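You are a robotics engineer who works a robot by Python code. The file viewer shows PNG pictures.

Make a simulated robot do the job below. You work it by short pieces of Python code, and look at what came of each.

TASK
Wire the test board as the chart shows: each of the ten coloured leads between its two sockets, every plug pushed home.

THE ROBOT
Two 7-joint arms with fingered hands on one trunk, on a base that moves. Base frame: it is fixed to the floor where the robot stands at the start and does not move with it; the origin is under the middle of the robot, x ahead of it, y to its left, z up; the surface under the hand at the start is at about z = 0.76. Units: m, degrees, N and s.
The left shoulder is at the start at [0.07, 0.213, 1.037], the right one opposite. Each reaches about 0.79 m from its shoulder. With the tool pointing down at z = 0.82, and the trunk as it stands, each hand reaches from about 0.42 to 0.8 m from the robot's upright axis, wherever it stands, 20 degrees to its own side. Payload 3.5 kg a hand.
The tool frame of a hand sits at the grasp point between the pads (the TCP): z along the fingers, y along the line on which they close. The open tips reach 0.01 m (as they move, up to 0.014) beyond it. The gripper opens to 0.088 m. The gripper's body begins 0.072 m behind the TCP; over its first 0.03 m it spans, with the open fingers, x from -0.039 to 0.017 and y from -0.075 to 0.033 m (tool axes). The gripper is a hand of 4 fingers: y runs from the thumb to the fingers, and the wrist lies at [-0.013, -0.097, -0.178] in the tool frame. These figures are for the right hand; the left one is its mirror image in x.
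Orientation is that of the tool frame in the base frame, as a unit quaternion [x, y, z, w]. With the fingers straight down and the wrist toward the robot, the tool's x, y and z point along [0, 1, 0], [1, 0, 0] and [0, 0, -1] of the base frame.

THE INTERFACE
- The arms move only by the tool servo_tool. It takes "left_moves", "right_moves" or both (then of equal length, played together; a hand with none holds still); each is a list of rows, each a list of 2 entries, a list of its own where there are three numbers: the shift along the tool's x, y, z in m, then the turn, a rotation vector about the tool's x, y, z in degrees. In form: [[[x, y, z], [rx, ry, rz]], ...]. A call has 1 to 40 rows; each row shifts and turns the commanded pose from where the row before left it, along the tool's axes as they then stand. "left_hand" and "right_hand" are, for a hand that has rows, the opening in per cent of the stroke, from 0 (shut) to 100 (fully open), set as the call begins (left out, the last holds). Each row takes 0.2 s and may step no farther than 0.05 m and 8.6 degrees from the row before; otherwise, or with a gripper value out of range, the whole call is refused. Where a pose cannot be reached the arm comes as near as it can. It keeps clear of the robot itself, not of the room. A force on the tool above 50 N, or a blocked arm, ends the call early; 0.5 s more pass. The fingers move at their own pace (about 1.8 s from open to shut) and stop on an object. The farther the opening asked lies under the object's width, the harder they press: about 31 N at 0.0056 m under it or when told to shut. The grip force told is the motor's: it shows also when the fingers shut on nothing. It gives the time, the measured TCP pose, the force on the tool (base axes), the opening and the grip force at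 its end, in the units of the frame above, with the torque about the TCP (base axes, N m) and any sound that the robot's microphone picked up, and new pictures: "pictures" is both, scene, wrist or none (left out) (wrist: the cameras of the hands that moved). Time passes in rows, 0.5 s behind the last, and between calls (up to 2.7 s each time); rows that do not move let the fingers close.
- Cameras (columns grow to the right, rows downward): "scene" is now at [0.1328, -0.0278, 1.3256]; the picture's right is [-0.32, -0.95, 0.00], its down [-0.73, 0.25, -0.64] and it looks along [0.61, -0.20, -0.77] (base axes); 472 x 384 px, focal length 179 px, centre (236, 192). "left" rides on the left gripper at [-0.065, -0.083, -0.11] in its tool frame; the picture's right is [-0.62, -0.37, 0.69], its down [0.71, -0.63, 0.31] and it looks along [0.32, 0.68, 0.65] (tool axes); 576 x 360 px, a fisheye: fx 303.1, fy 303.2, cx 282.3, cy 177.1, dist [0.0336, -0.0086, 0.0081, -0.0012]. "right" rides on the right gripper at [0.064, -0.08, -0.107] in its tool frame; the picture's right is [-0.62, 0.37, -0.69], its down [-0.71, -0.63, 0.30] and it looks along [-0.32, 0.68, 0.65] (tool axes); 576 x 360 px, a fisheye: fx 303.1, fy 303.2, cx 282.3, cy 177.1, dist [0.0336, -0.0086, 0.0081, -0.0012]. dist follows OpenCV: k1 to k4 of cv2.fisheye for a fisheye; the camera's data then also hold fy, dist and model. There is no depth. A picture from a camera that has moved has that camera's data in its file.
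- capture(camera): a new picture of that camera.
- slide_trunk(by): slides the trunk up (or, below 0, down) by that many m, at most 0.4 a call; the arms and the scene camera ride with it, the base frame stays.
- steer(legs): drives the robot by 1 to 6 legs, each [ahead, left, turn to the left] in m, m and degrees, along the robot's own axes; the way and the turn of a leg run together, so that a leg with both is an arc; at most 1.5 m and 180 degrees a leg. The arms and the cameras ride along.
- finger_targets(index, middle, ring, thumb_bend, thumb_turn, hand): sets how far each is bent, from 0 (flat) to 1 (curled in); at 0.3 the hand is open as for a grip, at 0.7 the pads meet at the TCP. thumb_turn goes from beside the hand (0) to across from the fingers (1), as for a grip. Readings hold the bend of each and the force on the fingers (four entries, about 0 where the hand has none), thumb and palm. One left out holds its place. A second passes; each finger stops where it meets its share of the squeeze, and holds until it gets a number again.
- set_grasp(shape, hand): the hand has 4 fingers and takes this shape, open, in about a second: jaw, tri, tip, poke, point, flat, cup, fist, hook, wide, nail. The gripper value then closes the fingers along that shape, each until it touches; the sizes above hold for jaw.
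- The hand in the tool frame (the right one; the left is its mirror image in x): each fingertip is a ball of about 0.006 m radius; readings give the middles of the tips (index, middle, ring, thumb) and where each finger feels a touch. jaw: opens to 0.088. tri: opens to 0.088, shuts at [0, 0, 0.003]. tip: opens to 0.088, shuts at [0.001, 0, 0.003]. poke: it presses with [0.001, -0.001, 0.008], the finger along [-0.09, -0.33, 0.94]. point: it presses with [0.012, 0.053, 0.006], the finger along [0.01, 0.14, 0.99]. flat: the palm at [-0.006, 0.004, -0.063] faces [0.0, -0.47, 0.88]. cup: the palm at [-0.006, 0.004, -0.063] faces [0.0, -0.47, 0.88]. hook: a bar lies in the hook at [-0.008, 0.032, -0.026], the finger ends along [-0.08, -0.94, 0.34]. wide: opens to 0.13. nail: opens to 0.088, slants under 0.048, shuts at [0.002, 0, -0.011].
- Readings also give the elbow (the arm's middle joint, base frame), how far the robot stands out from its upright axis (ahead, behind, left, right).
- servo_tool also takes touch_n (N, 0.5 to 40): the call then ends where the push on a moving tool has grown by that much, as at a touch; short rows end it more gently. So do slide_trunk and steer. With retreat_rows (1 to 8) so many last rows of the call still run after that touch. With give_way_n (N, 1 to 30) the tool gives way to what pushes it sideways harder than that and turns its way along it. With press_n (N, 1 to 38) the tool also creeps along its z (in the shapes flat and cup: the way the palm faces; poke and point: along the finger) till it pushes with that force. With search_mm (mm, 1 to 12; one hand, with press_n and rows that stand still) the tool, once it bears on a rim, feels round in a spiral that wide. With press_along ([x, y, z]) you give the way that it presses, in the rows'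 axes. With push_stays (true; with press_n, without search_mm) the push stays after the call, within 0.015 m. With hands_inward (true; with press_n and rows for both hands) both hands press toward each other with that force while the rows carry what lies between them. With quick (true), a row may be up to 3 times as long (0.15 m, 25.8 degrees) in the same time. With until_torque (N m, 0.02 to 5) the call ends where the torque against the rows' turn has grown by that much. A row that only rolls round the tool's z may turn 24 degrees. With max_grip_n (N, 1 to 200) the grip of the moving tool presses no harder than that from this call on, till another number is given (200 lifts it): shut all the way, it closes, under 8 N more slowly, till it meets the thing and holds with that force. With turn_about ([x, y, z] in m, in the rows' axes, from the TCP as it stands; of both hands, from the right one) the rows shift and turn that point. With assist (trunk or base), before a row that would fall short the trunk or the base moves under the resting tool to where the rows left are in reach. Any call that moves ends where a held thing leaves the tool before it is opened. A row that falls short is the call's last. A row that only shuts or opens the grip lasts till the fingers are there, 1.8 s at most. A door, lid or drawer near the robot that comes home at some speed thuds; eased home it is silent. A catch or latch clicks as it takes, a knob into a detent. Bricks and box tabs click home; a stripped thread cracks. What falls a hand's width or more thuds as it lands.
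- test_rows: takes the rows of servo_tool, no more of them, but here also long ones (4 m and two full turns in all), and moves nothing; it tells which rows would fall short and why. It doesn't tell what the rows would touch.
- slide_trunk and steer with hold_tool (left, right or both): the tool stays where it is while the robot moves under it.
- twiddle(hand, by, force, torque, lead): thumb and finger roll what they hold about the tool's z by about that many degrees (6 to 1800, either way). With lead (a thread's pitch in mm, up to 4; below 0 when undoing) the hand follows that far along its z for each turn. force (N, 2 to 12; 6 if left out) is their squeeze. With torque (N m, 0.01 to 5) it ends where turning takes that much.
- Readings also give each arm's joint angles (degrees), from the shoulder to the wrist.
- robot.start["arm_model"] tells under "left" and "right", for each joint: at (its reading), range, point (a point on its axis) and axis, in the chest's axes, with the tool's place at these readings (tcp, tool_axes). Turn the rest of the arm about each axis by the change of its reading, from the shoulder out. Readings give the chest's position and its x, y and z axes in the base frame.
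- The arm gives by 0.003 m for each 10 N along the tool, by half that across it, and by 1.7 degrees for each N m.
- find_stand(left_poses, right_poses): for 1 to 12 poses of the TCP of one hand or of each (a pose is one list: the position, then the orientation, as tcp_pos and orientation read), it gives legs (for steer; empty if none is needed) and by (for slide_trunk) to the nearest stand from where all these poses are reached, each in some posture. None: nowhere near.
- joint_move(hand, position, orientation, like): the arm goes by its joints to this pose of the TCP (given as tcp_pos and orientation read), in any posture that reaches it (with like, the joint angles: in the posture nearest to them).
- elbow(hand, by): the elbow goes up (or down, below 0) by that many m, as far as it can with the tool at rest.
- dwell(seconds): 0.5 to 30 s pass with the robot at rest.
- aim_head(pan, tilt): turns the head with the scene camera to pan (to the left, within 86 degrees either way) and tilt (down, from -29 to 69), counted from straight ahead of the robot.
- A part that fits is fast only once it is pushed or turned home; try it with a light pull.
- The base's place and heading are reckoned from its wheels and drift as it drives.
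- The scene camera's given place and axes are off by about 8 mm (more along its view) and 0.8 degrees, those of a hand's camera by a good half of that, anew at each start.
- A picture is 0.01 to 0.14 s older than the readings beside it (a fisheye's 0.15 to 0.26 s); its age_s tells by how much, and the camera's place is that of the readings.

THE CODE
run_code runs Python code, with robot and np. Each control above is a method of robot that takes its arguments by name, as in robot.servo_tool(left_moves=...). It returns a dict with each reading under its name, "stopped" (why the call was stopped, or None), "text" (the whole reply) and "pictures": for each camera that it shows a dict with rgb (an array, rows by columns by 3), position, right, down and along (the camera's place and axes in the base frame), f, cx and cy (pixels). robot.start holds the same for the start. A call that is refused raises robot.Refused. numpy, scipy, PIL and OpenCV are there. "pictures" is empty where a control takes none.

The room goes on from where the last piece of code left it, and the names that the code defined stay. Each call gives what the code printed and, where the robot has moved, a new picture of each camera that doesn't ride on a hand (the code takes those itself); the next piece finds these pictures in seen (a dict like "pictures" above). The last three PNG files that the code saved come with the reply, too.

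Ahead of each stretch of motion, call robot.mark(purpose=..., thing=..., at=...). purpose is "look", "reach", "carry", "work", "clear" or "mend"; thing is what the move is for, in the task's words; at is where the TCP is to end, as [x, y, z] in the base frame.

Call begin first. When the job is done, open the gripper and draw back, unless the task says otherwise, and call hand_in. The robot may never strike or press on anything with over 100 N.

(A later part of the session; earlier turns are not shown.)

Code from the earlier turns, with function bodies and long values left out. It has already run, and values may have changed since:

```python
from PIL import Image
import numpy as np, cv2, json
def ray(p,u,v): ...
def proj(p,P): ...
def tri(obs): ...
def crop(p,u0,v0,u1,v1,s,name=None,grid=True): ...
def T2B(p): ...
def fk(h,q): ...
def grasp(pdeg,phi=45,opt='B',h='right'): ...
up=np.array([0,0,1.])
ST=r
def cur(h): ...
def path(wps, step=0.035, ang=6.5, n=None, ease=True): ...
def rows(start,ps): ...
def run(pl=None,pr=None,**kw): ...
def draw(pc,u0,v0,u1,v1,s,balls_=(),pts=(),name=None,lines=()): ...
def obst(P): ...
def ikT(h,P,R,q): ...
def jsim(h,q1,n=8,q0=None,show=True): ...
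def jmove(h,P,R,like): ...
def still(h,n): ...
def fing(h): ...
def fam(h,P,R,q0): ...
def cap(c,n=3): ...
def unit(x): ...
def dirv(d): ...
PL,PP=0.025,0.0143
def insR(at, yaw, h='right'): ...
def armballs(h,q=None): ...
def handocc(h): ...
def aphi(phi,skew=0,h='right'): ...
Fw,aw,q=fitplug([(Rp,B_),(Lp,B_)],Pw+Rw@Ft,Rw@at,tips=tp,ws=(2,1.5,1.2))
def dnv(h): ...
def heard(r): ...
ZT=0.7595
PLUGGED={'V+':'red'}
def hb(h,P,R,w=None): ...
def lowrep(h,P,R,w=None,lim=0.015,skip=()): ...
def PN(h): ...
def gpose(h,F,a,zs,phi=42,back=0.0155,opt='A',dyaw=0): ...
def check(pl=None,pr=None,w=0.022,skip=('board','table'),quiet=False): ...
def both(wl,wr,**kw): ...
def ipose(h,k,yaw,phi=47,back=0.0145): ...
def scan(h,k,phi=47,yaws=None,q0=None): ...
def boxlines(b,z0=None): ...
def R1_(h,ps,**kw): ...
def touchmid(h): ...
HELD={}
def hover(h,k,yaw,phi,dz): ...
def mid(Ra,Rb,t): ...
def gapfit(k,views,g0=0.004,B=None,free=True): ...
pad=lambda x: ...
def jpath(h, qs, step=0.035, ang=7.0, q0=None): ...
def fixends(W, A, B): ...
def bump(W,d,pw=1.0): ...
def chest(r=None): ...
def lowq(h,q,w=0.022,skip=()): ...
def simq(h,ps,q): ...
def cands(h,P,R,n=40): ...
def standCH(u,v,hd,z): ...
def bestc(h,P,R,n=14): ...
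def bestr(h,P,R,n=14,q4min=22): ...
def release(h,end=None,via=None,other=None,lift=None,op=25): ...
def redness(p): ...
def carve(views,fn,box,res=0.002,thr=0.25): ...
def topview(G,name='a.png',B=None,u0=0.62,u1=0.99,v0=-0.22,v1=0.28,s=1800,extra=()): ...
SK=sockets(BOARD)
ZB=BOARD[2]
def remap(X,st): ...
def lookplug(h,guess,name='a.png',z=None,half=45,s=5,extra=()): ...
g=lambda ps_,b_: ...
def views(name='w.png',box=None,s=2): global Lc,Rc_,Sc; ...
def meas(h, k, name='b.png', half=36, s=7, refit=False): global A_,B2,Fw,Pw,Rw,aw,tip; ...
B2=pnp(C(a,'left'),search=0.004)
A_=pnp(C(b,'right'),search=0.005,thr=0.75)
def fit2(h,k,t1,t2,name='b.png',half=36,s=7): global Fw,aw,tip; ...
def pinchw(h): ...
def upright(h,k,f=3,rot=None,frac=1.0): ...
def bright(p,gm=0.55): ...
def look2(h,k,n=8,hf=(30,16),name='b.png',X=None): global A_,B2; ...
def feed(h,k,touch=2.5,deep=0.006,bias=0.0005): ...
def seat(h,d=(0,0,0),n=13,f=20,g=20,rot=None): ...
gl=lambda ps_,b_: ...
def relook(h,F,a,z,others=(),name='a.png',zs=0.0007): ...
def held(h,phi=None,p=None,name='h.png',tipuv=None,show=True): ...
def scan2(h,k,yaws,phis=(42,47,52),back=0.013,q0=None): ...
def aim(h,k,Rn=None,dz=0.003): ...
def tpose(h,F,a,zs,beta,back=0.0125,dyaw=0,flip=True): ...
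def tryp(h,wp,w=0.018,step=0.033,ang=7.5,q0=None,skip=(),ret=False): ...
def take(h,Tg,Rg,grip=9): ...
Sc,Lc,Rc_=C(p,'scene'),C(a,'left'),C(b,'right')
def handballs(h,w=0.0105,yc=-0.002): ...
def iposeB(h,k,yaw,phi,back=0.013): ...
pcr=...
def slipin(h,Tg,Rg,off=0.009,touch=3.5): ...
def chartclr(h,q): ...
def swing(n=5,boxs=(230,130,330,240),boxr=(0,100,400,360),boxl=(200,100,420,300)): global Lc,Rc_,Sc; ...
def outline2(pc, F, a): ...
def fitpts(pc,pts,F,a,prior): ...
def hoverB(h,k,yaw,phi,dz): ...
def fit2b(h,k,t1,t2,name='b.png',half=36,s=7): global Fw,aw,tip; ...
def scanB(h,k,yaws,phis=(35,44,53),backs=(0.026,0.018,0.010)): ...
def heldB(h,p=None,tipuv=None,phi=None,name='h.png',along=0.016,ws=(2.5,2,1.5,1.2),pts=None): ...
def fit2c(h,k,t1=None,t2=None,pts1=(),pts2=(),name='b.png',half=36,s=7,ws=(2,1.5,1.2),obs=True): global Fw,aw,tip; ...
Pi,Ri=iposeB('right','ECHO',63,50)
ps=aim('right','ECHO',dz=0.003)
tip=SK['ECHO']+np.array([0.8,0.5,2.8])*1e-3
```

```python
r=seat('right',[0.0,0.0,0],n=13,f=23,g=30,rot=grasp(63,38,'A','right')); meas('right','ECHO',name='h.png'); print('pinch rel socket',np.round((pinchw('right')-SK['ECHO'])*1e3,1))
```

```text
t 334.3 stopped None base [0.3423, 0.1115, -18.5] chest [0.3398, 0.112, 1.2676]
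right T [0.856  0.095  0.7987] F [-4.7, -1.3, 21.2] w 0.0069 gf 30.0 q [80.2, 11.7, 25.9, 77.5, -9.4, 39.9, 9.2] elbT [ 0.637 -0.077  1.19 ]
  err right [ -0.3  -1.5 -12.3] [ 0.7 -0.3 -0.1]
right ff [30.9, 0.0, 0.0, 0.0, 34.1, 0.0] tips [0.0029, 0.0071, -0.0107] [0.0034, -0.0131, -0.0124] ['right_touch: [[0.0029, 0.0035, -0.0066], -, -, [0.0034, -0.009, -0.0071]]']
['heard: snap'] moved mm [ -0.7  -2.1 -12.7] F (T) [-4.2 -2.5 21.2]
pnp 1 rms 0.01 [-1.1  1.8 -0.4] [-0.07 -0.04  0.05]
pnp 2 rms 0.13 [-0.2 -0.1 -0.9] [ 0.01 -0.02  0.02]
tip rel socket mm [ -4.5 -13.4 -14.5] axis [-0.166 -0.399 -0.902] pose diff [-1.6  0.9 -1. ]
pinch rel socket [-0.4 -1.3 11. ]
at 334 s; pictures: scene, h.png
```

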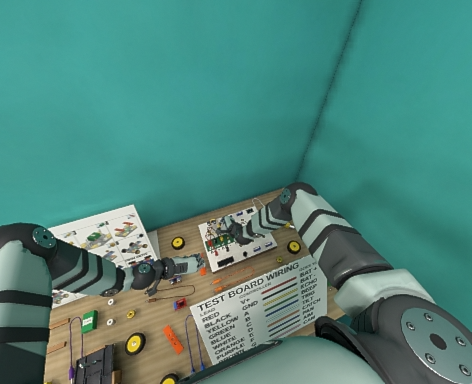

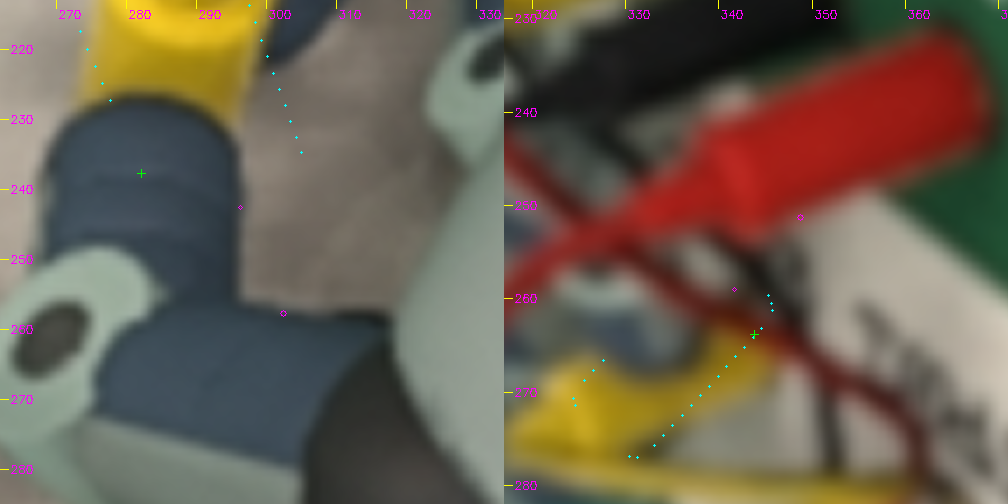

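```python
PLUGGED['ECHO']='yellow'; PR=0.0054; ZL=ZT+PR
pk=pcr  # the picture taken over the yellow plugs does not show green; use the earlier estimate
Fg=np.array([0.461,-0.2405,ZL]); ag=dirv(165); P,R=cur('right')
for phi,dy in ((30,5),(30,15),(26,15)):
    Tg,Rg=gpose('right',Fg,ag,ZT,phi,back=0.016,dyaw=dy); Hv=Tg+0.04*up; Ts=Tg+0.012*dirv(165+dy+90)
    wp=[(P,R),(P-0.03*R[:,2]+0.025*up,R),(np.array([0.80,-0.04,0.89]),g(90,28)),(np.array([0.70,-0.21,0.90]),g(145,24)),(np.array([0.58,-0.252,0.86]),g(172,phi)),(Hv+np.array([0.015,-0.003,0.012]),Rg),(Hv,Rg),(Tg+0.006*up,Rg),(Ts,Rg)]
    print(phi,dy,end=' '); ps=tryp('right',wp,skip=('table','board','ECHO'))
```

```text
30 5 24 rows {'chart': 0.032, 'rwall': -0.015} {} end [ 46.  51.  17.  32. -65. -66. -77.] lim [ 65.  36. 121.  30.   1.  35.  95.] dq 24 
30 15 24 rows {'chart': 0.03, 'rwall': -0.009} {} end [ 50.  47.   7.  32. -68. -65. -80.] lim [ 65.  36. 119.  30.   1.  35.  92.] dq 21 
26 15 24 rows {'chart': 0.03, 'rwall': -0.012} {} end [ 51.  46.  -3.  33. -74. -55. -79.] lim [ 65.  36. 114.  31.   1.  44.  89.] dq 15
at 334 s; pictures: none, as the robot has not moved
```

```python
def wallclr(h,q):
    b=armballs(h,q); d=obst(b[:,:3])['rwall']-b[:,3]; i=d.argmin(); return round(float(d[i]),3),int(i),np.round(b[i],3)
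for phi,dy in ((30,15),(22,15),(30,25)):
    Tg,Rg=gpose('right',Fg,ag,ZT,phi,back=0.016,dyaw=dy); Ts=Tg+0.012*dirv(165+dy+90); print(phi,dy)
    seen_=[]
    for q0_ in cands('right',Ts,Rg,25):
        for q in fam('right',Ts,Rg,q0_)[::5]:
            if any(np.abs(q-s).max()<18 for s in seen_): continue
            seen_.append(q); w_=wallclr('right',q)
            if w_[0]>0.008 and chartclr('right',q)[0]>0.01: print('  ',np.round(q),w_,chartclr('right',q)[0],np.round(chest()[1]@fk('right',q)[2][3]+chest()[0],2))
```

```text
30 15
   [  59.   53.   44.   49.   45.  -64. -171.] (0.034, 16, array([ 0.573, -0.351,  0.903,  0.04 ])) 0.042 [ 0.5  -0.24  1.15]
   [  64.   53.   32.   55.   26.  -64. -156.] (0.034, 16, array([ 0.573, -0.351,  0.903,  0.04 ])) 0.042 [ 0.5  -0.25  1.16]
   [  67.   52.   21.   58.    6.  -65. -141.] (0.034, 16, array([ 0.573, -0.351,  0.903,  0.04 ])) 0.042 [ 0.51 -0.25  1.17]
   [  68.   51.   11.   57.  -14.  -65. -126.] (0.034, 16, array([ 0.573, -0.351,  0.903,  0.04 ])) 0.042 [ 0.51 -0.25  1.17]
   [  65.   49.    5.   53.  -34.  -64. -111.] (0.034, 13, array([ 0.54 , -0.352,  0.967,  0.04 ])) 0.042 [ 0.51 -0.24  1.16]
   [ 58.  47.   2.  44. -54. -63. -94.] (0.018, 13, array([ 0.531, -0.368,  0.96 ,  0.04 ])) 0.042 [ 0.5  -0.24  1.14]
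   [ 26.  43.  52.   3. -73. -96. -71.] (0.02, 13, array([ 0.504, -0.366,  0.919,  0.04 ])) 0.042 [ 0.43 -0.2   1.05]
   [ 51.  48.  55.  35.  65. -64. 170.] (0.034, 16, array([ 0.573, -0.351,  0.903,  0.04 ])) 0.036 [ 0.5  -0.22  1.12]
   [  24.   40. -119.    3.   73.  104.  110.] (0.026, 13, array([ 0.501, -0.36 ,  0.912,  0.04 ])) 0.042 [ 0.44 -0.23  1.08]
22 15
   [  68.   49.   -4.   58.  -45.  -54. -110.] (0.025, 13, array([ 0.519, -0.361,  0.978,  0.04 ])) 0.042 [ 0.51 -0.25  1.17]
   [  72.   53.    4.   63.  -25.  -56. -125.] (0.034, 16, array([ 0.553, -0.351,  0.915,  0.04 ])) 0.042 [ 0.51 -0.25  1.18]
   [  72.   56.   14.   65.   -5.  -57. -140.] (0.034, 16, array([ 0.553, -0.351,  0.915,  0.04 ])) 0.042 [ 0.5  -0.26  1.19]
   [  70.   59.   27.   64.   15.  -57. -154.] (0.034, 16, array([ 0.553, -0.351,  0.915,  0.04 ])) 0.042 [ 0.48 -0.27  1.19]
   [  63.   61.   44.   61.   35.  -55. -168.] (0.034, 16, array([ 0.553, -0.351,  0.915,  0.04 ])) 0.042 [ 0.47 -0.27  1.18]
   [ 49.  60.  71.  50.  61. -50. 171.] (0.034, 16, array([ 0.553, -0.351,  0.915,  0.04 ])) 0.042 [ 0.47 -0.26  1.15]
   [ 41.  55.  89.  36.  79. -42. 154.] (0.034, 16, array([ 0.553, -0.351,  0.915,  0.04 ])) 0.042 [ 0.47 -0.24  1.12]
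30 25
   [  26.   38. -127.    3.   77.  104.  108.] (0.034, 13, array([ 0.521, -0.352,  0.913,  0.04 ])) 0.039 [ 0.46 -0.22  1.08]
   [ 57.  47.  47.  43.  60. -60. 171.] (0.052, 16, array([ 0.59 , -0.333,  0.903,  0.04 ])) 0.037 [ 0.51 -0.22  1.13]
   [ 29.  41.  42.   3. -76. -95. -72.] (0.027, 13, array([ 0.525, -0.359,  0.921,  0.04 ])) 0.035 [ 0.44 -0.2   1.05]
   [ 45.  44.   5.  22. -77. -68. -75.] (0.014, 13, array([ 0.546, -0.371,  0.945,  0.04 ])) 0.039 [ 0.48 -0.22  1.1 ]
   [ 58.  41.  -8.  40. -63. -60. -91.] (0.025, 13, array([ 0.554, -0.361,  0.96 ,  0.04 ])) 0.039 [ 0.51 -0.22  1.13]
   [  66.   42.   -6.   52.  -44.  -62. -108.] (0.042, 13, array([ 0.559, -0.344,  0.967,  0.04 ])) 0.039 [ 0.53 -0.22  1.15]
   [  70.   44.    0.   58.  -24.  -63. -124.] (0.052, 16, array([ 0.59 , -0.333,  0.903,  0.04 ])) 0.039 [ 0.53 -0.23  1.17]
   [  71.   46.    8.   60.   -4.  -63. -139.] (0.052, 16, array([ 0.59 , -0.333,  0.903,  0.04 ])) 0.039 [ 0.53 -0.23  1.17]
   [  70.   48.   19.   59.   16.  -63. -153.] (0.052, 16, array([ 0.59 , -0.333,  0.903,  0.04 ])) 0.039 [ 0.52 -0.24  1.17]
   [  65.   49.   31.   55.   36.  -62. -168.] (0.052, 16, array([ 0.59 , -0.333,  0.903,  0.04 ])) 0.039 [ 0.52 -0.24  1.16]
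at 334 s; pictures: none, as the robot has not moved
```

```python
Tg,Rg=gpose('right',Fg,ag,ZT,30,back=0.016,dyaw=12); Ts=Tg+0.012*dirv(267); qs=np.array(ST['right_joint angles'],float); out=[]
for M,ym,bm in (((0.80,-0.04,0.90),80,30),((0.74,-0.18,0.92),110,25),((0.70,-0.24,0.92),130,20),((0.66,-0.26,0.93),150,20)):
    wp=[(P,R),(P-0.03*R[:,2]+0.025*up,R),(np.array(M),g(ym,bm))] if M[1]>-0.1 else [(P,R),(P-0.03*R[:,2]+0.025*up,R),(np.array([0.80,-0.04,0.89]),g(80,30)),(np.array(M),g(ym,bm))]
    ps=path(wp,step=0.033,ang=7.5); Qm,Wm,bad=simq('right',ps,qs)
    for hz in (0.05,0.09):
        Hv=Tg+np.array([0.01,-0.008,hz]); dn=path([(Hv,Rg),(Tg+0.006*up,Rg),(Ts,Rg)],step=0.015)
        for q in fam('right',Hv,Rg,np.array([75,55,15,70,0,-62,-138.]))[::4]:
            Q,W,bad=simq('right',dn,q)
            if bad>1e-3 or min(W.values())<0.02: continue
            Wj=jsim('right',q,10,q0=Qm[-1],show=False); lo=min(lowq('right',Qm[-1]+(q-Qm[-1])*t)[1] for t in np.linspace(0,1,11))
            out.append((min(min(Wj.values()),min(W.values()),min(Wm.values()),lo),M,hz,np.round(q),Wj['chart'],Wj['rwall'],lo,W['rwall'],np.round(Q[-1])))
out.sort(key=lambda t:-t[0])
for x in out[:8]: print(x)
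```

```text
(0.029, (0.74, -0.18, 0.92), 0.05, array([  85.,   54.,    2.,   71.,   -7.,  -63., -129.]), 0.03, 0.033, 0.034, 0.029, array([  67.,   53.,   15.,   57.,  -11.,  -65., -127.]))
(0.029, (0.74, -0.18, 0.92), 0.05, array([  85.,   56.,   10.,   70.,    9.,  -63., -140.]), 0.033, 0.033, 0.029, 0.029, array([  67.,   54.,   21.,   57.,    3.,  -65., -137.]))
(0.029, (0.74, -0.18, 0.92), 0.09, array([  97.,   50.,  -15.,   78.,  -23.,  -61., -119.]), 0.03, 0.033, 0.066, 0.029, array([  66.,   51.,   10.,   55.,  -24.,  -65., -117.]))
(0.029, (0.74, -0.18, 0.92), 0.09, array([  99.,   53.,   -9.,   79.,   -7.,  -62., -129.]), 0.034, 0.033, 0.062, 0.029, array([  67.,   52.,   14.,   57.,  -12.,  -65., -126.]))
(0.029, (0.74, -0.18, 0.92), 0.09, array([  99.,   57.,   -1.,   79.,    9.,  -62., -140.]), 0.039, 0.033, 0.056, 0.029, array([  67.,   54.,   19.,   58.,   -1.,  -65., -135.]))
(0.029, (0.74, -0.18, 0.92), 0.09, array([  97.,   60.,    8.,   78.,   25.,  -61., -150.]), 0.039, 0.033, 0.049, 0.029, array([  66.,   54.,   25.,   57.,   11.,  -65., -143.]))
(0.029, (0.74, -0.18, 0.92), 0.09, array([  93.,   63.,   20.,   75.,   41.,  -59., -160.]), 0.039, 0.033, 0.038, 0.029, array([  63.,   55.,   33.,   55.,   23.,  -65., -153.]))
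(0.027, (0.74, -0.18, 0.92), 0.05, array([  84.,   51.,   -4.,   69.,  -23.,  -62., -118.]), 0.027, 0.033, 0.039, 0.029, array([  66.,   51.,   10.,   55.,  -24.,  -65., -117.]))
at 334 s; pictures: none, as the robot has not moved
```

```python
ps=release('right',end=(np.array([0.74,-0.18,0.92]),g(110,25)),via=[(P-0.03*R[:,2]+np.array([0,-0.005,0.022]),R),(np.array([0.80,-0.04,0.89]),g(80,30))])
check(pr=ps,skip=('board','table','ECHO'))
r=run(pr=ps,right_hand=21); fing('right'); views(box=(180,185,300,275))
Hv=Tg+np.array([0.008,-0.006,0.05]); qh,e=ikT('right',Hv,Rg,np.array([85,55,6,70,1,-63,-134.])); qs=np.array(ST['right_joint angles'],float)
Wj=jsim('right',qh,10,show=False); lo=min(lowq('right',qs+(qh-qs)*t)[1] for t in np.linspace(0,1,11)); print(Wj,lo)
if min(min(Wj.values()),lo)>0.02:
    robot.mark(purpose='reach',thing='green lead, first plug',at=list(T2B(Tg)))
    r=jmove('right',Hv,Rg,qh); o,pcr=lookplug('right',[(Fg,ag),(np.array([0.471,-0.209,ZL]),ag)],s=4)
```

```text
t 335.1 stopped None base [0.3424, 0.1115, -18.5] chest [0.3427, 0.1095, 1.267]
right T [0.8545 0.0947 0.7995] F [-0.9, -2.1, 6.5] w 0.0046 gf 30.1 q [81.0, 12.0, 26.0, 79.0, -8.7, 40.4, 9.2] elbT [ 0.637 -0.079  1.194]
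  err right [-1.5 -0.3 -8.1] [-0.3  0.4 -0. ]
right ff [27.4, 0.0, 0.0, 0.0, 25.7, 0.0] tips [0.0029, 0.0071, -0.0107] [0.0036, -0.0111, -0.0116] ['right_touch: [[0.0023, 0.0023, -0.0061], -, -, [0.0026, -0.0068, -0.007]]']
right 20 rows; near: {'sonar': 0.012, 'sPAN': 0.014, 'A': 0.014} end q [109.  41. -18.  82. -52. -19. -39.] 
arm gap 0.089
t 340.1 stopped None base [0.3423, 0.1115, -18.5] chest [0.3432, 0.1084, 1.2665]
right T [ 0.7414 -0.1793  0.9182] F [0.3, 0.7, -0.3] w 0.0188 gf 0.0 q [109.7, 40.4, -18.1, 82.3, -51.8, -18.3, -38.8] elbT [ 0.561 -0.225  1.317]
  err right [ 1.4  0.7 -1.8] [0.  0.2 0.1]
right ff [0.0, 0.0, 0.0, 0.0, 0.0, 0.0] tips [0.0021, 0.0154, -0.0105] [0.0021, -0.0156, -0.0113] []
{'chart': 0.029, 'sheet': 0.557, 'rwall': 0.035, 'bwall': 0.206} 0.032
t 342.5 stopped None base [0.3423, 0.1115, -18.5] chest [0.3427, 0.1083, 1.2664]
right T [ 0.4806 -0.2483  0.8055] F [0.1, -0.5, 0.5] w 0.0188 gf 0.0 q [87.4, 55.4, 3.9, 73.8, 0.6, -60.8, -134.4] elbT [ 0.511 -0.267  1.228]
  err [-0.4  0.1  0.3] [-0.2  0.2 -0.1] {'chart': 0.036, 'sheet': 0.651, 'rwall': 0.036, 'bwall': 0.378}
[ 0.464  -0.2379  0.7649] yaw 160.8 [(15, 15)]
[ 0.4743 -0.2096  0.7649] yaw 158.1 [(18, 18)]
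at 342 s; pictures: scene, w.png, a.png
```

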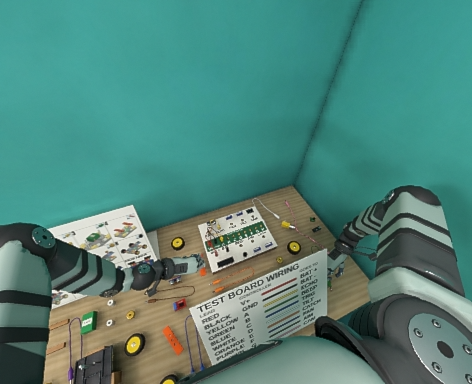

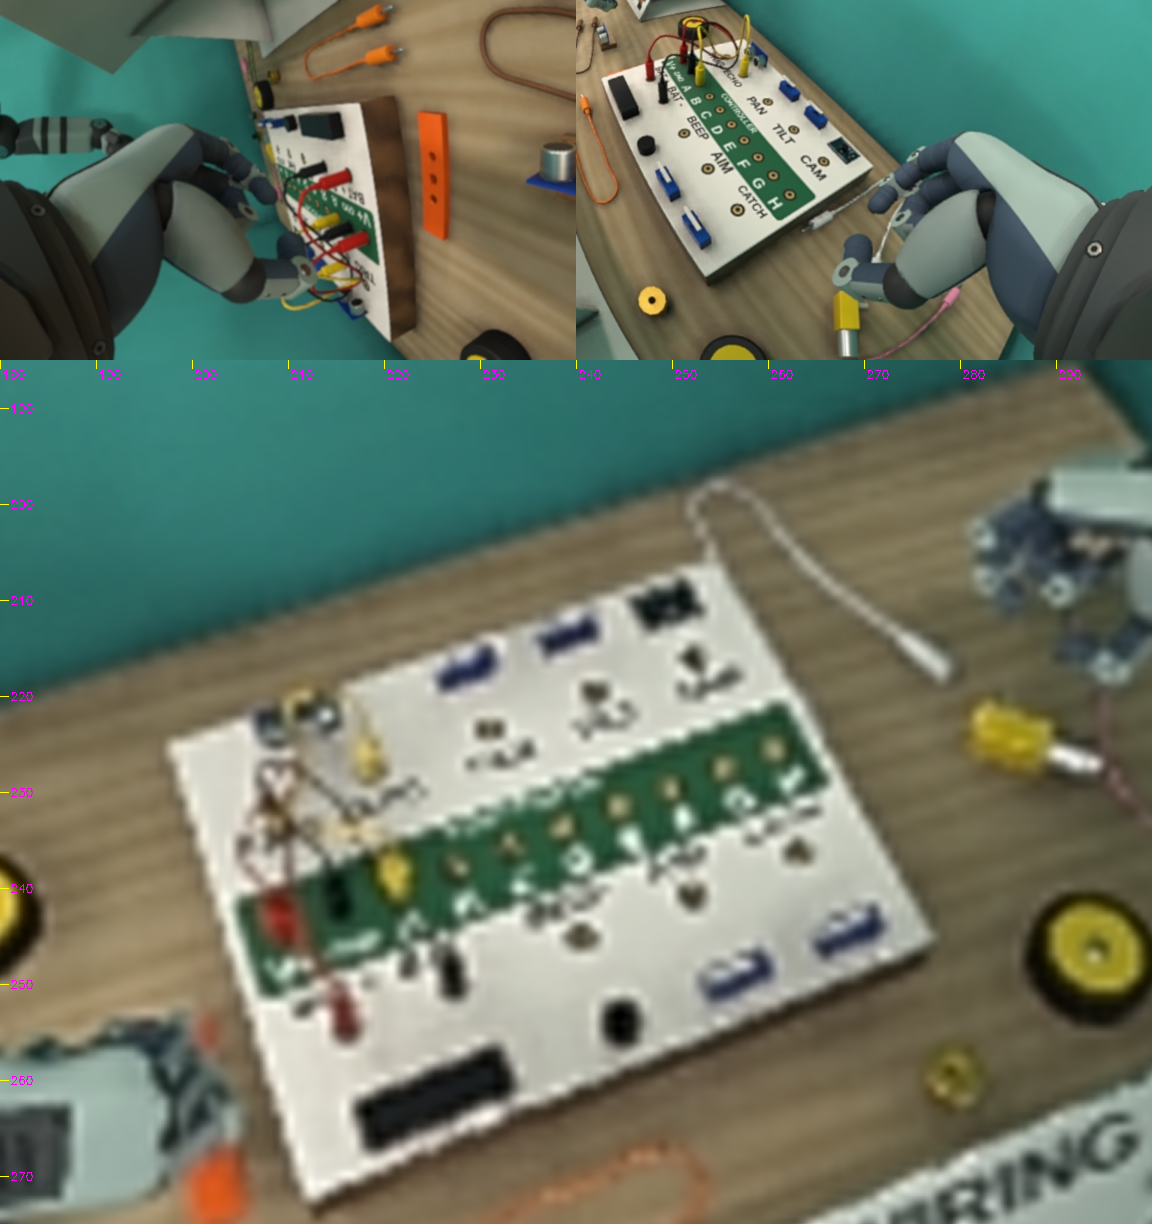

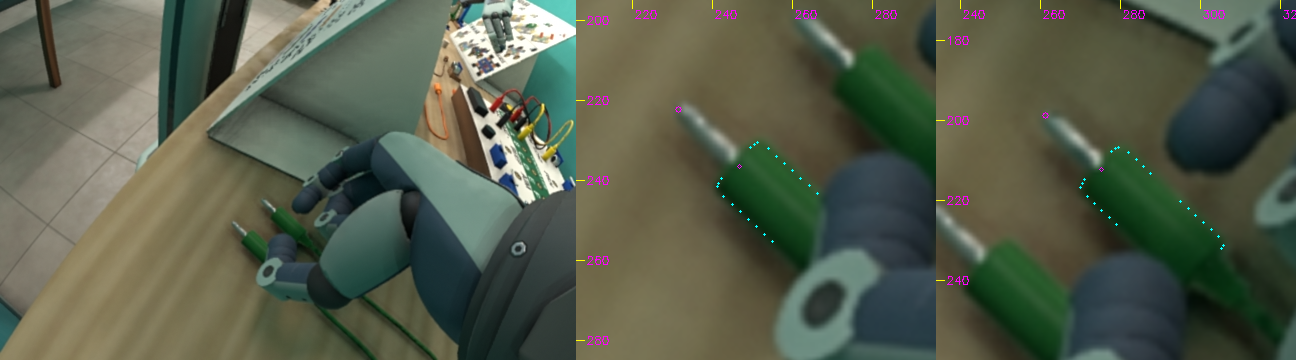

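```python
def sweep(h,Tg,Rg,d=0.013,hz=0.0068,touch=3.5,dry=False):
    P,R=cur(h); s=-Rg[:,1]; s=unit([s[0],s[1],0])
    ps=path([(P,R),(Tg+0.016*up,Rg)],step=0.009,ease=False)+[(Tg+a_*s+b_*up,Rg) for a_,b_ in ((0,0.011),(0.001,hz+0.001),(0.003,hz),(0.0065,hz),(0.010,hz-0.0005),(d,hz-0.001),(d+0.001,0.004),(d-0.001,0.002),(d-0.002,0),(d-0.002,-0.002),(d-0.002,-0.004),(d-0.002,-0.006))]
    Q,W,bad=simq(h,ps,ST[h+'_joint angles']); print(W,bad)
    if dry or min(W.values())<0.015: return None
    r=R1_(h,ps,touch_n=touch); P,R=cur(h); print('pinch rel plan mm',np.round((P-Tg)*1e3,1)); fing(h); return P[2]-Tg[2]
Fg,ag=o[0]; Tg,Rg=gpose('right',Fg,ag,ZT,32,back=0.016,dyaw=14)
dz=sweep('right',Tg,Rg); b=cap('right'); Image.fromarray(np.hstack([b['rgb'],crop(b,220,160,340,280,3)])).save('a.png')
```

```text
{'chart': 0.03, 'sheet': 0.643, 'rwall': 0.025, 'bwall': 0.378} 0.00015317296783004026
t 345.0 stopped stopped in row 7 (right hand): the force on the tool changed by as much as was asked; the commanded pose now lies on the row's line, as far along as the tool got base [0.3423, 0.1115, -18.5] chest [0.3428, 0.1084, 1.2664]
right T [ 0.4771 -0.2412  0.7643] F [0.4, -0.6, 3.6] w 0.0185 gf 0.1 q [71.4, 54.0, 15.4, 63.0, -3.8, -63.6, -129.6] elbT [ 0.508 -0.258  1.183]
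  err right [ 2.7 10.5 14.9] [ 0.6 -0.4  0.1]
pinch rel plan mm [ 1.7 -0.4  8.9]
right ff [3.2, 0.0, 0.0, 0.0, 0.0, 0.0] tips [0.0021, 0.0154, -0.0105] [0.0021, -0.0156, -0.0113] ['right_touch: [[-0.001, 0.025, -0.0088], -, -, -]']
at 345 s; pictures: scene, a.png
```

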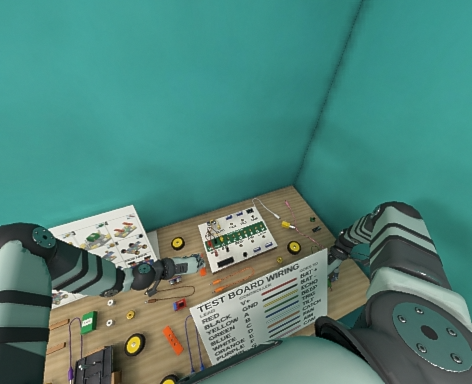

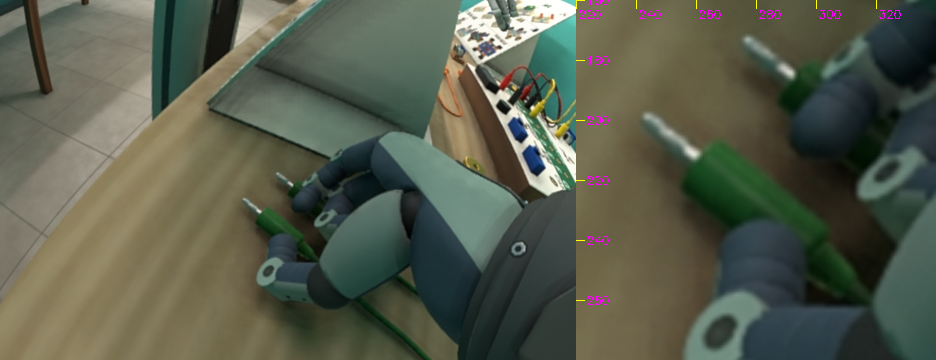

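```python
P,R=cur('right'); s=dirv(265)
ps=[(P+a_*1e-3*s+b_*1e-3*up+np.array([-0.001,0,0]),R) for a_,b_ in ((2,0.8),(5,0.3),(8,-0.7),(11,-1.7),(14,-2.7),(16,-3.7),(16,-5),(15,-7),(14,-9),(14,-11),(14,-13))]
print(simq('right',ps,ST['right_joint angles'])[1])
r=run(pr=ps,touch_n=4); print('pinch rel plan mm',np.round((cur('right')[0]-Tg)*1e3,1),wallclr('right',np.array(r['right_joint angles']))); fing('right')
b=cap('right'); Image.fromarray(np.hstack([b['rgb'],crop(b,220,160,340,280,3)])).save('a.png')
```

```text
{'chart': 0.032, 'sheet': 0.645, 'rwall': 0.021, 'bwall': 0.381}
t 346.5 stopped stopped in row 4 (right hand): the force on the tool changed by as much as was asked; the commanded pose now lies on the row's line, as far along as the tool got base [0.3423, 0.1115, -18.5] chest [0.3416, 0.109, 1.2678]
right T [ 0.4758 -0.2441  0.7648] F [0.7, -0.2, 3.8] w 0.0192 gf 0.1 q [70.7, 54.1, 15.7, 61.9, -4.3, -64.5, -129.5] elbT [ 0.504 -0.258  1.181]
  err right [ 0.9 11.1 13.5] [-0.   0.1 -0.1]
pinch rel plan mm [ 0.3 -3.3  9.4] (0.033, 16, array([ 0.568, -0.352,  0.91 ,  0.04 ]))
right ff [4.0, 0.0, 0.0, 0.1, 0.1, 0.0] tips [0.0016, 0.0159, -0.0103] [0.0021, -0.0156, -0.0113] ['right_touch: [[-0.0023, 0.0296, -0.0099], -, -, -]']
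at 346 s; pictures: scene, a.png
```

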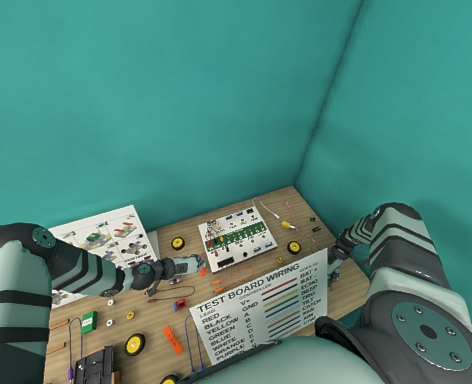

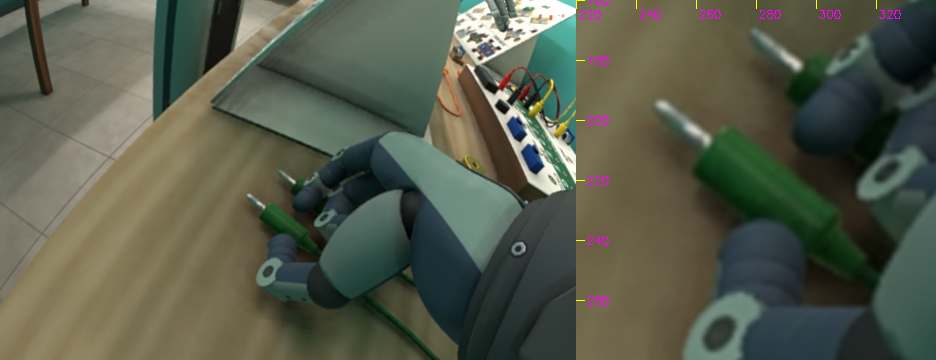

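```python
P,R=cur('right'); ps=[(P+a_*1e-3*s+0.0012*up,R) for a_ in (1,3,5,7,9,11,13,14,14,13,13)]
print(simq('right',ps,ST['right_joint angles'])[1])
r=run(pr=ps,press_n=1.2,press_along=dnv('right')); print('pinch rel plan mm',np.round((cur('right')[0]-Tg)*1e3,1),wallclr('right',np.array(r['right_joint angles']))); fing('right')
b=cap('right'); Image.fromarray(np.hstack([b['rgb'],crop(b,220,160,340,280,3)])).save('a.png')
```

```text
{'chart': 0.034, 'sheet': 0.647, 'rwall': 0.02, 'bwall': 0.382}
t 348.9 stopped None base [0.3423, 0.1115, -18.5] chest [0.3413, 0.1093, 1.2674]
right T [ 0.474  -0.2573  0.7621] F [0.4, -0.6, -0.3] w 0.0185 gf 0.1 q [67.8, 54.1, 17.2, 57.6, -5.3, -67.0, -129.3] elbT [ 0.502 -0.258  1.175]
  err right [-0.6 -0.2 -3.9] [-0.1  0.2  0. ]
pinch rel plan mm [ -1.4 -16.5   6.7] (0.021, 16, array([ 0.567, -0.364,  0.907,  0.04 ]))
right ff [0.0, 0.1, 0.0, 0.0, 0.0, 0.0] tips [0.0021, 0.0152, -0.0101] [0.0021, -0.0156, -0.0113] []
at 349 s; pictures: scene, a.png
```

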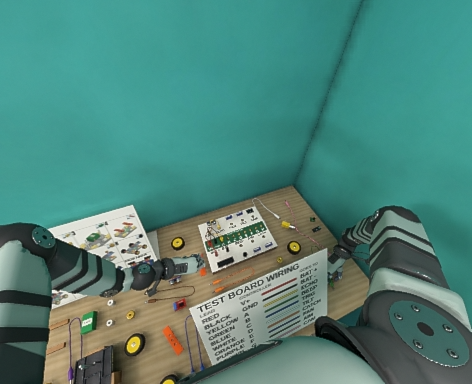

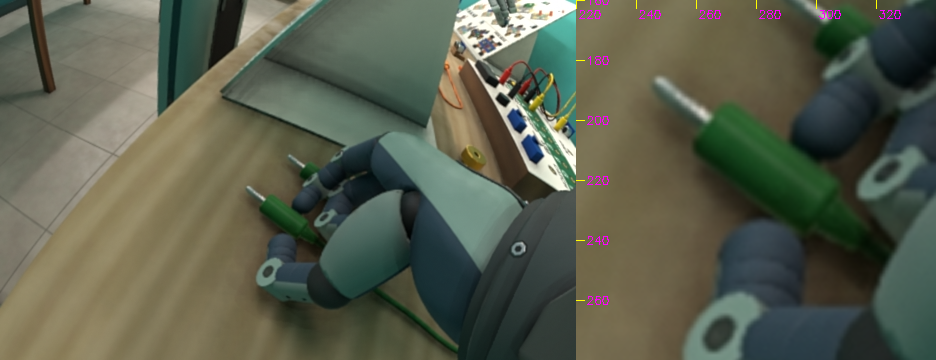

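```python
P,R=cur('right'); ps=[(P-0.002*k*up-0.0004*min(k,3)*s,R) for k in range(1,7)]
r=run(pr=ps,touch_n=3); dz=cur('right')[0][2]-Tg[2]; print(dz); fing('right')
if dz<0.003:
    h='right'; r=R1_(h,still(h,4),right_hand=0,max_grip_n=10,press_n=2.5,press_along=dnv(h)); fing(h); held('right',32)
```

```text
t 350.7 stopped stopped in row 5 (right hand): the force on the tool changed by as much as was asked; the commanded pose now lies on the row's line, as far along as the tool got base [0.3423, 0.1115, -18.5] chest [0.3412, 0.1095, 1.2674]
right T [ 0.4741 -0.2567  0.7572] F [0.2, -0.5, 1.1] w 0.0181 gf 0.1 q [65.9, 53.7, 18.6, 56.1, -5.7, -67.3, -128.9] elbT [ 0.5   -0.255  1.169]
  err right [-0.  -0.7  7.1] [0.  0.  0.1]
0.0018247418198025223
right ff [0.2, 0.0, 0.1, 0.0, 0.7, 0.0] tips [0.0021, 0.0152, -0.0101] [0.0021, -0.0156, -0.0113] ['right_touch: [-, -, -, [-0.0024, -0.018, -0.0052]]']
t 353.4 stopped None base [0.3423, 0.1115, -18.5] chest [0.3411, 0.1096, 1.2674]
right T [ 0.4745 -0.2568  0.7561] F [-0.6, 0.1, 2.6] w 0.0074 gf 7.9 q [65.6, 53.6, 18.8, 55.9, -5.7, -67.3, -128.8] elbT [ 0.502 -0.254  1.167]
  err right [ 0.4 -0.1 -1.1] [-0.  -0.  -0.1]
right ff [8.9, 0.0, 0.0, 0.0, 10.3, 0.1] tips [0.0027, 0.0078, -0.0113] [0.0015, -0.0118, -0.0112] ['right_touch: [[0.0027, 0.0045, -0.0102], -, -, [0.0008, -0.0086, -0.011]]']
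phi 29.1 skew -2.1 off -1.8 along 19.9 [(27, 27)]
at 353 s; pictures: scene, h.png
```

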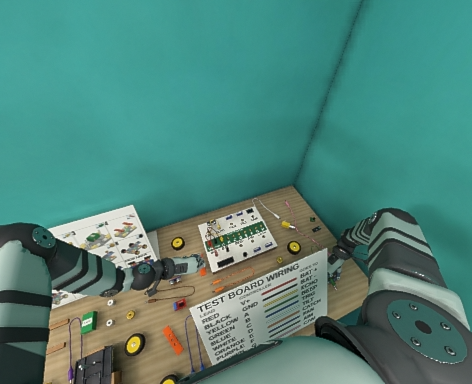

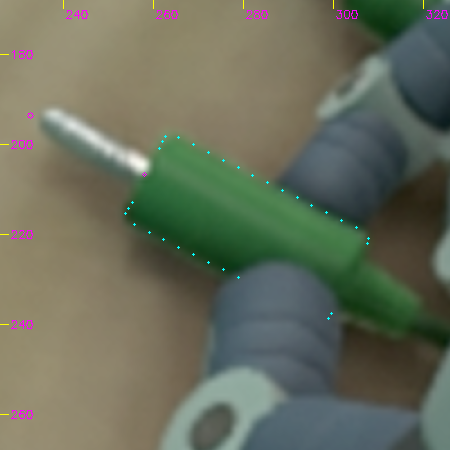

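```python
P,R=cur('right')
for var in (0,1,2):
    vv,yy,bb=((-0.25,180,25),(-0.245,190,28),(-0.245,185,15))[var]
    wp=[(P,R),(P+np.array([0,0.002,0.025]),R),(np.array([0.485,vv,0.85]),g(yy,30)),(np.array([0.535,vv,0.96]),g(yy+5,bb)),(np.array([0.62,vv+0.01,1.07]),g(195,bb-15)),(np.array([0.71,-0.19,1.125]),g(200,-10)),(np.array([0.785,-0.12,1.12]),g(203,-22))]
    pr,Q=tryp('right',wp,w=0.012,step=0.021,ang=6,skip=('table',),ret=True); print([wallclr('right',q)[0] for q in Q[::3]])
```

```text
29 rows {'chart': 0.036, 'rwall': 0.022} {} end [ 141.   43.    8.   86.   -6.  -65. -137.] lim [ 18.  61. 123.  50.  78.  37.  30.] dq 9 
[0.022, 0.034, 0.041, 0.045, 0.049, 0.057, 0.065, 0.085, 0.111, 0.142]
29 rows {'chart': 0.027, 'rwall': 0.022} {} end [ 141.   43.    8.   86.   -6.  -65. -137.] lim [ 19.  59. 124.  50.  78.  37.  29.] dq 9 
[0.022, 0.05, 0.065, 0.069, 0.068, 0.068, 0.071, 0.087, 0.11, 0.142]
29 rows {'chart': 0.031, 'rwall': 0.022} {} end [ 141.   42.    7.   86.   -8.  -64. -135.] lim [ 16.  64. 118.  44.  76.  40.  25.] dq 9 
[0.022, 0.044, 0.053, 0.054, 0.054, 0.057, 0.063, 0.084, 0.11, 0.141]
at 353 s; pictures: none, as the robot has not moved
```

```python
robot.mark(purpose='carry',thing='green lead',at=list(T2B(pr[-1][0])))
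r=run(pr=pr); fing('right'); print(heard(r)); held('right'); swing(3,boxr=(0,100,400,360))
```

```text
t 359.8 stopped None base [0.3423, 0.1115, -18.5] chest [0.343, 0.1083, 1.2677]
right T [ 0.7837 -0.1194  1.1185] F [0.3, 0.2, -0.1] w 0.0071 gf 4.2 q [142.3, 41.4, 5.0, 88.1, -9.5, -63.3, -134.4] elbT [ 0.504 -0.217  1.427]
  err right [-1.3  0.6 -1.5] [-0.4  0.1 -0. ]
right ff [3.9, 0.0, 0.0, 0.0, 4.1, 0.0] tips [0.0036, 0.0081, -0.0094] [0.0015, -0.0118, -0.0112] ['right_touch: [[0.0031, 0.0044, -0.0095], -, -, [0.0016, -0.0079, -0.0108]]']
[]
phi 15.9 skew -7.1 off -0.3 along 19.0 [(24, 22)]
at 362 s; pictures: scene, h.png, a.png
```

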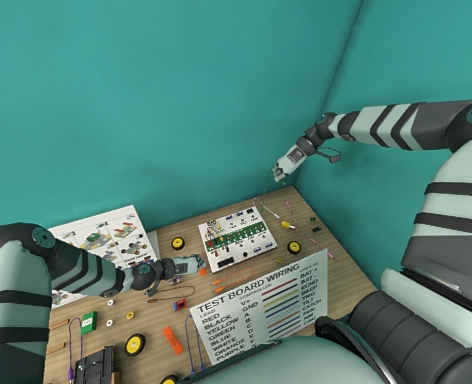

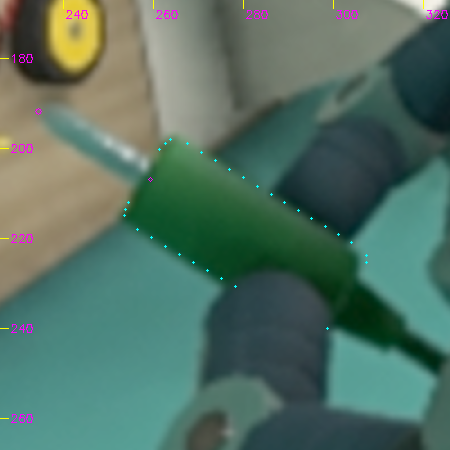

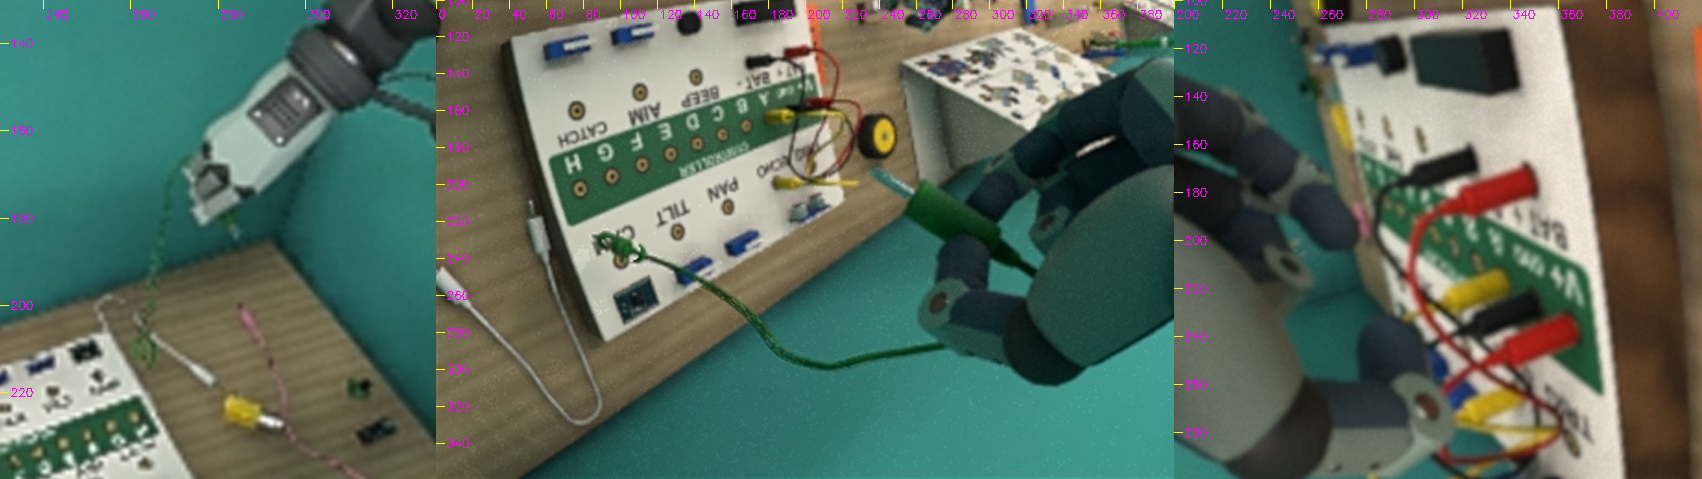

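```python
X,e=tri([(Sc,263.5,210),(Rc_,98,232)]); P,R=cur('right'); print(X,e,X-P); off=X-P
F,a,c=HELD['right']; Rh=insR(aphi(34),38); Ph=SK['B']+0.010*up-Rh@(F+PP*a); print(Ph,lowrep('right',Ph,Rh,0.012,lim=0.03))
td=np.array([0.832,-0.075,ZB+0.027])-off; print(td)
wp=[(P,R),(td+np.array([0,0,0.003]),g(205,-26)),(td+np.array([-0.002,0.04,-0.045]),g(208,-33)),(np.array([0.775,0.0,0.945]),g(213,-44)),(np.array([0.785,0.025,0.865]),g(217,-53)),(Ph+np.array([-0.004,-0.035,0.008]),Rh),(Ph+0.006*up,Rh)]
pr,Q=tryp('right',wp,w=0.012,step=0.017,ang=4,ret=True); pr+=[(Ph+0.003*up,Rh),(Ph,Rh),(Ph,Rh)]; check(pr=pr,w=0.012)
```

```text
[ 0.81709823 -0.11138514  0.87759466] [array([0.2, 0.2]), array([0.8, 0.9])] [ 0.03341318  0.00798403 -0.24090534]
[0.80147375 0.09215352 0.83357174] {'board': (0.028, 12), 'GND': (0.027, 26), 'BAT-': (0.019, 29), 'A': (0.003, 24)}
[ 0.79858682 -0.08298403  1.06382454]
24 rows {'chart': 0.069} {'A': 0.008} end [  76.   28.   31.   68.  -39.  -30. -165.] lim [ 30.  51. 116.  48.  43.  53.   6.] dq 5 
right 27 rows; near: {'A': 0.003} end q [  74.   27.   32.   67.  -39.  -31. -165.] 
arm gap 0.121
at 362 s; pictures: none, as the robot has not moved
```

```python
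dv=np.array([0,-0.003,0]); Ph=Ph+dv
wp=wp[:-2]+[(Ph+np.array([-0.004,-0.035,0.008]),Rh),(Ph+0.006*up,Rh)]; pr=path(wp,step=0.017,ang=4)+[(Ph+0.003*up,Rh),(Ph,Rh),(Ph,Rh)]
t=robot.test_rows(right_moves=rows(cur('right'),pr)); print(t['text'][:100])
robot.mark(purpose='carry',thing='green lead, first plug to B',at=list(T2B(Ph)))
r=run(pr=pr); fing('right'); print(heard(r)); held('right',name=None); meas('right','B',name='h.png'); look2('right','B',n=5,name='a.png',X=tip,hf=(30,16)); p=cap('scene'); crop(p,180,185,300,275,8,'s.png');
```

```text
every row is in reach
right fingertips at the last pose, as now bent (base frame): [[0.784, -0.128, 
t 369.1 stopped None base [0.3423, 0.1115, -18.5] chest [0.3428, 0.1104, 1.2699]
right T [0.8016 0.0913 0.8369] F [0.8, 0.3, 0.0] w 0.0071 gf 4.8 q [75.9, 24.6, 24.7, 65.4, -47.1, -28.1, -159.9] elbT [ 0.608 -0.139  1.177]
  err right [0.1 2.1 3.3] [ 0.3 -0.   0.3]
right ff [3.6, 0.0, 0.1, 0.1, 3.8, 0.0] tips [0.0036, 0.0081, -0.0094] [0.0015, -0.0118, -0.0112] ['right_touch: [[0.0021, 0.0038, -0.0098], -, -, [0.0017, -0.0083, -0.0109]]']
[]
phi 13.5 skew -7.0 off -6.6 along 22.1 [(20, 18)]
pnp 3 rms 0.10 [ 0.4 -0.5  1.2] [-0.01 -0.02  0.01]
pnp 2 rms 0.06 [ 0.1  0.5 -0.2] [-0.05  0.02  0.07]
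tip rel socket mm [-3.5 -9.  13.4] axis [-0.197 -0.308 -0.931] pose diff [-0.6  1.3 -0.6]
pnp 4 rms 0.11 [ 0.4 -0.6  1.2] [-0.06  0.02  0.02]
pnp 2 rms 0.08 [ 0.1  0.5 -0.2] [-0.06  0.01  0.08]
at 369 s; pictures: scene, h.png, a.png, s.png
```

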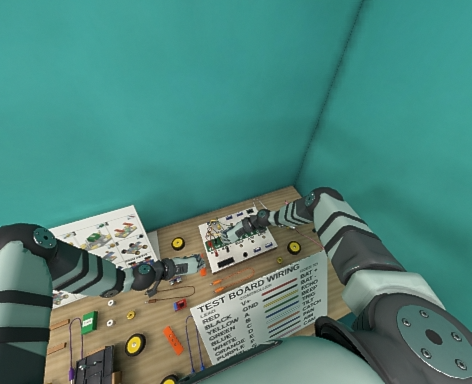

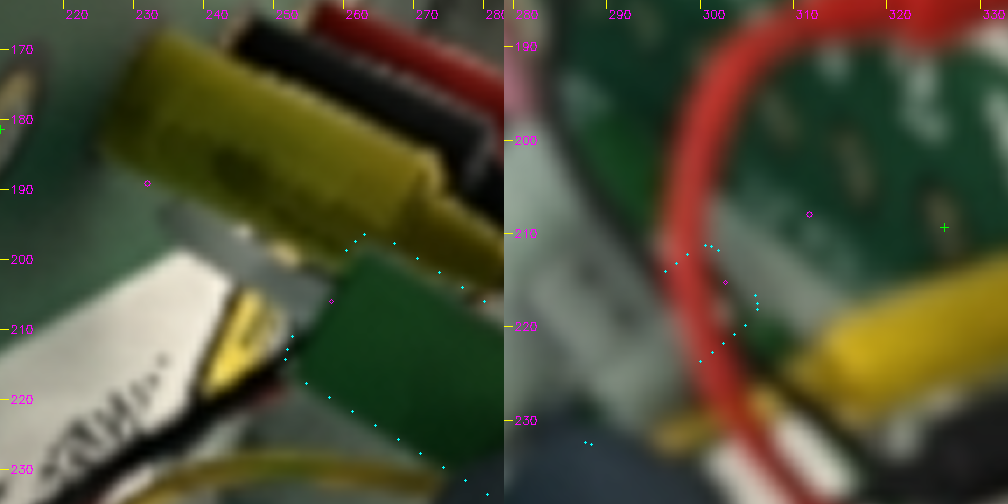

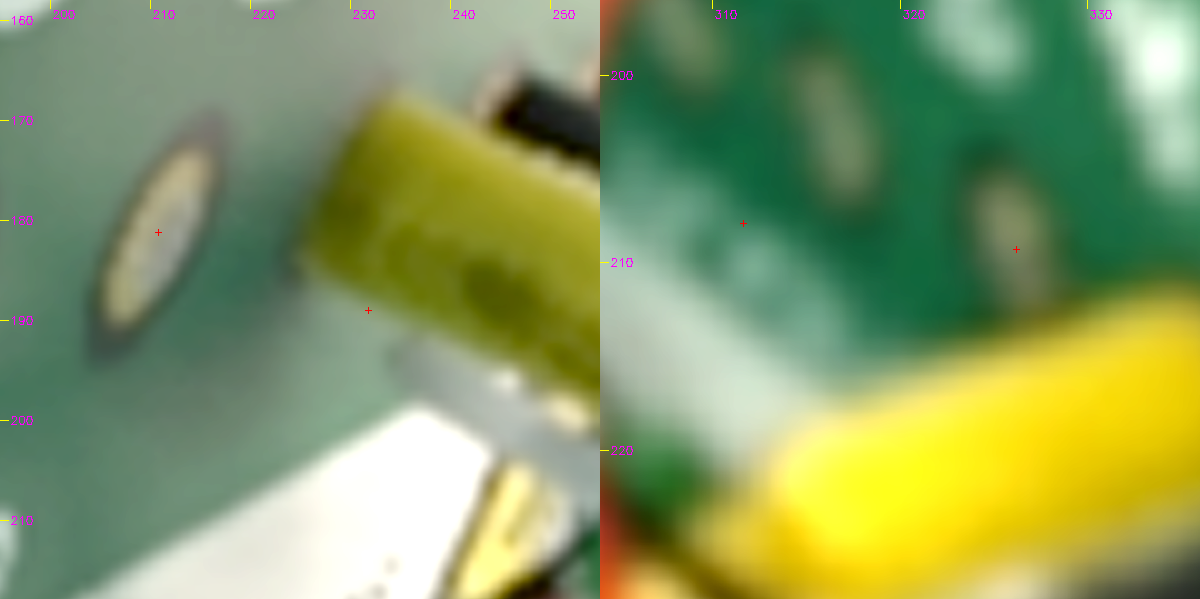

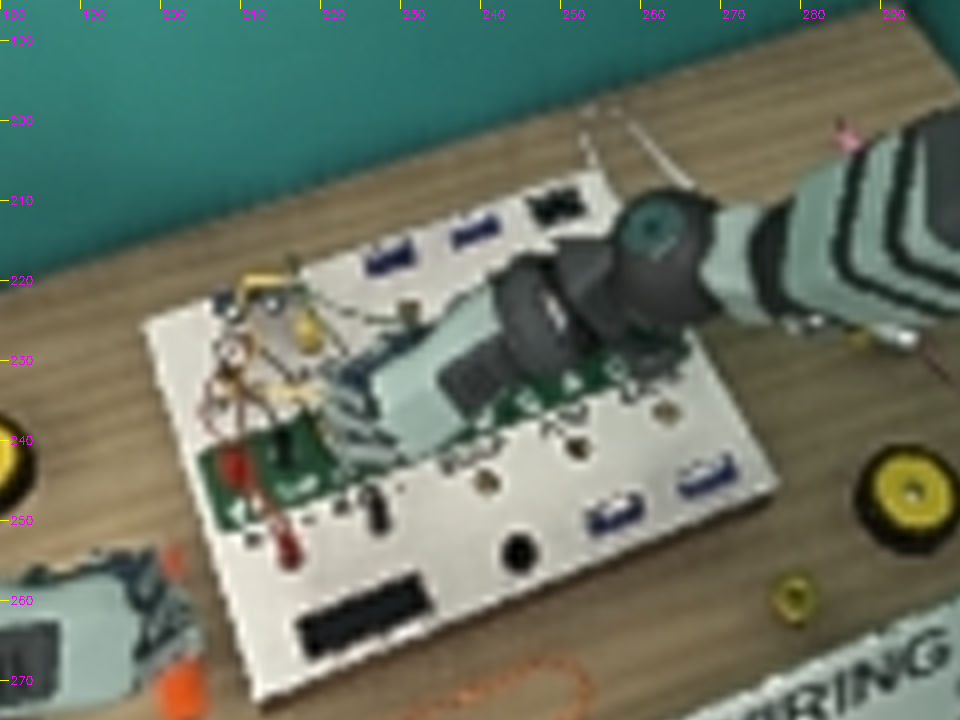

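```python
fit2c('right','B',t1=(234,193),obs=False,name='h.png')
x=dict(B2); im=crop(x,296,200,328,228,22).astype(float); lo,hi=np.percentile(im,[2,75]); im=np.clip((im-lo)/(hi-lo)*200,0,255).astype(np.uint8)
for Y in (tip,Fw):
    uv=(proj(B2,Y)-[296,200])*22; cv2.drawMarker(im,(int(uv[0]),int(uv[1])),(255,0,255),cv2.MARKER_CROSS,9,1)
d_=ray(A_,234,193)
for t_ in (-0.006,0.006):
    uv=(proj(B2,tip+t_*d_)-[296,200])*22; cv2.circle(im,(int(uv[0]),int(uv[1])),3,(255,255,0),1)
Image.fromarray(im).save('a.png')
```

```text
pts tip [-1.2 -4.6 14. ] [-0.199 -0.417 -0.887] [ 0. -0.]
fit tip [-1.9 -7.4 14.6] axis [-0.204 -0.487 -0.849] phi 5.3 skew -15.0 along 20.9 [(22, 20)]
at 369 s; pictures: h.png, a.png
```

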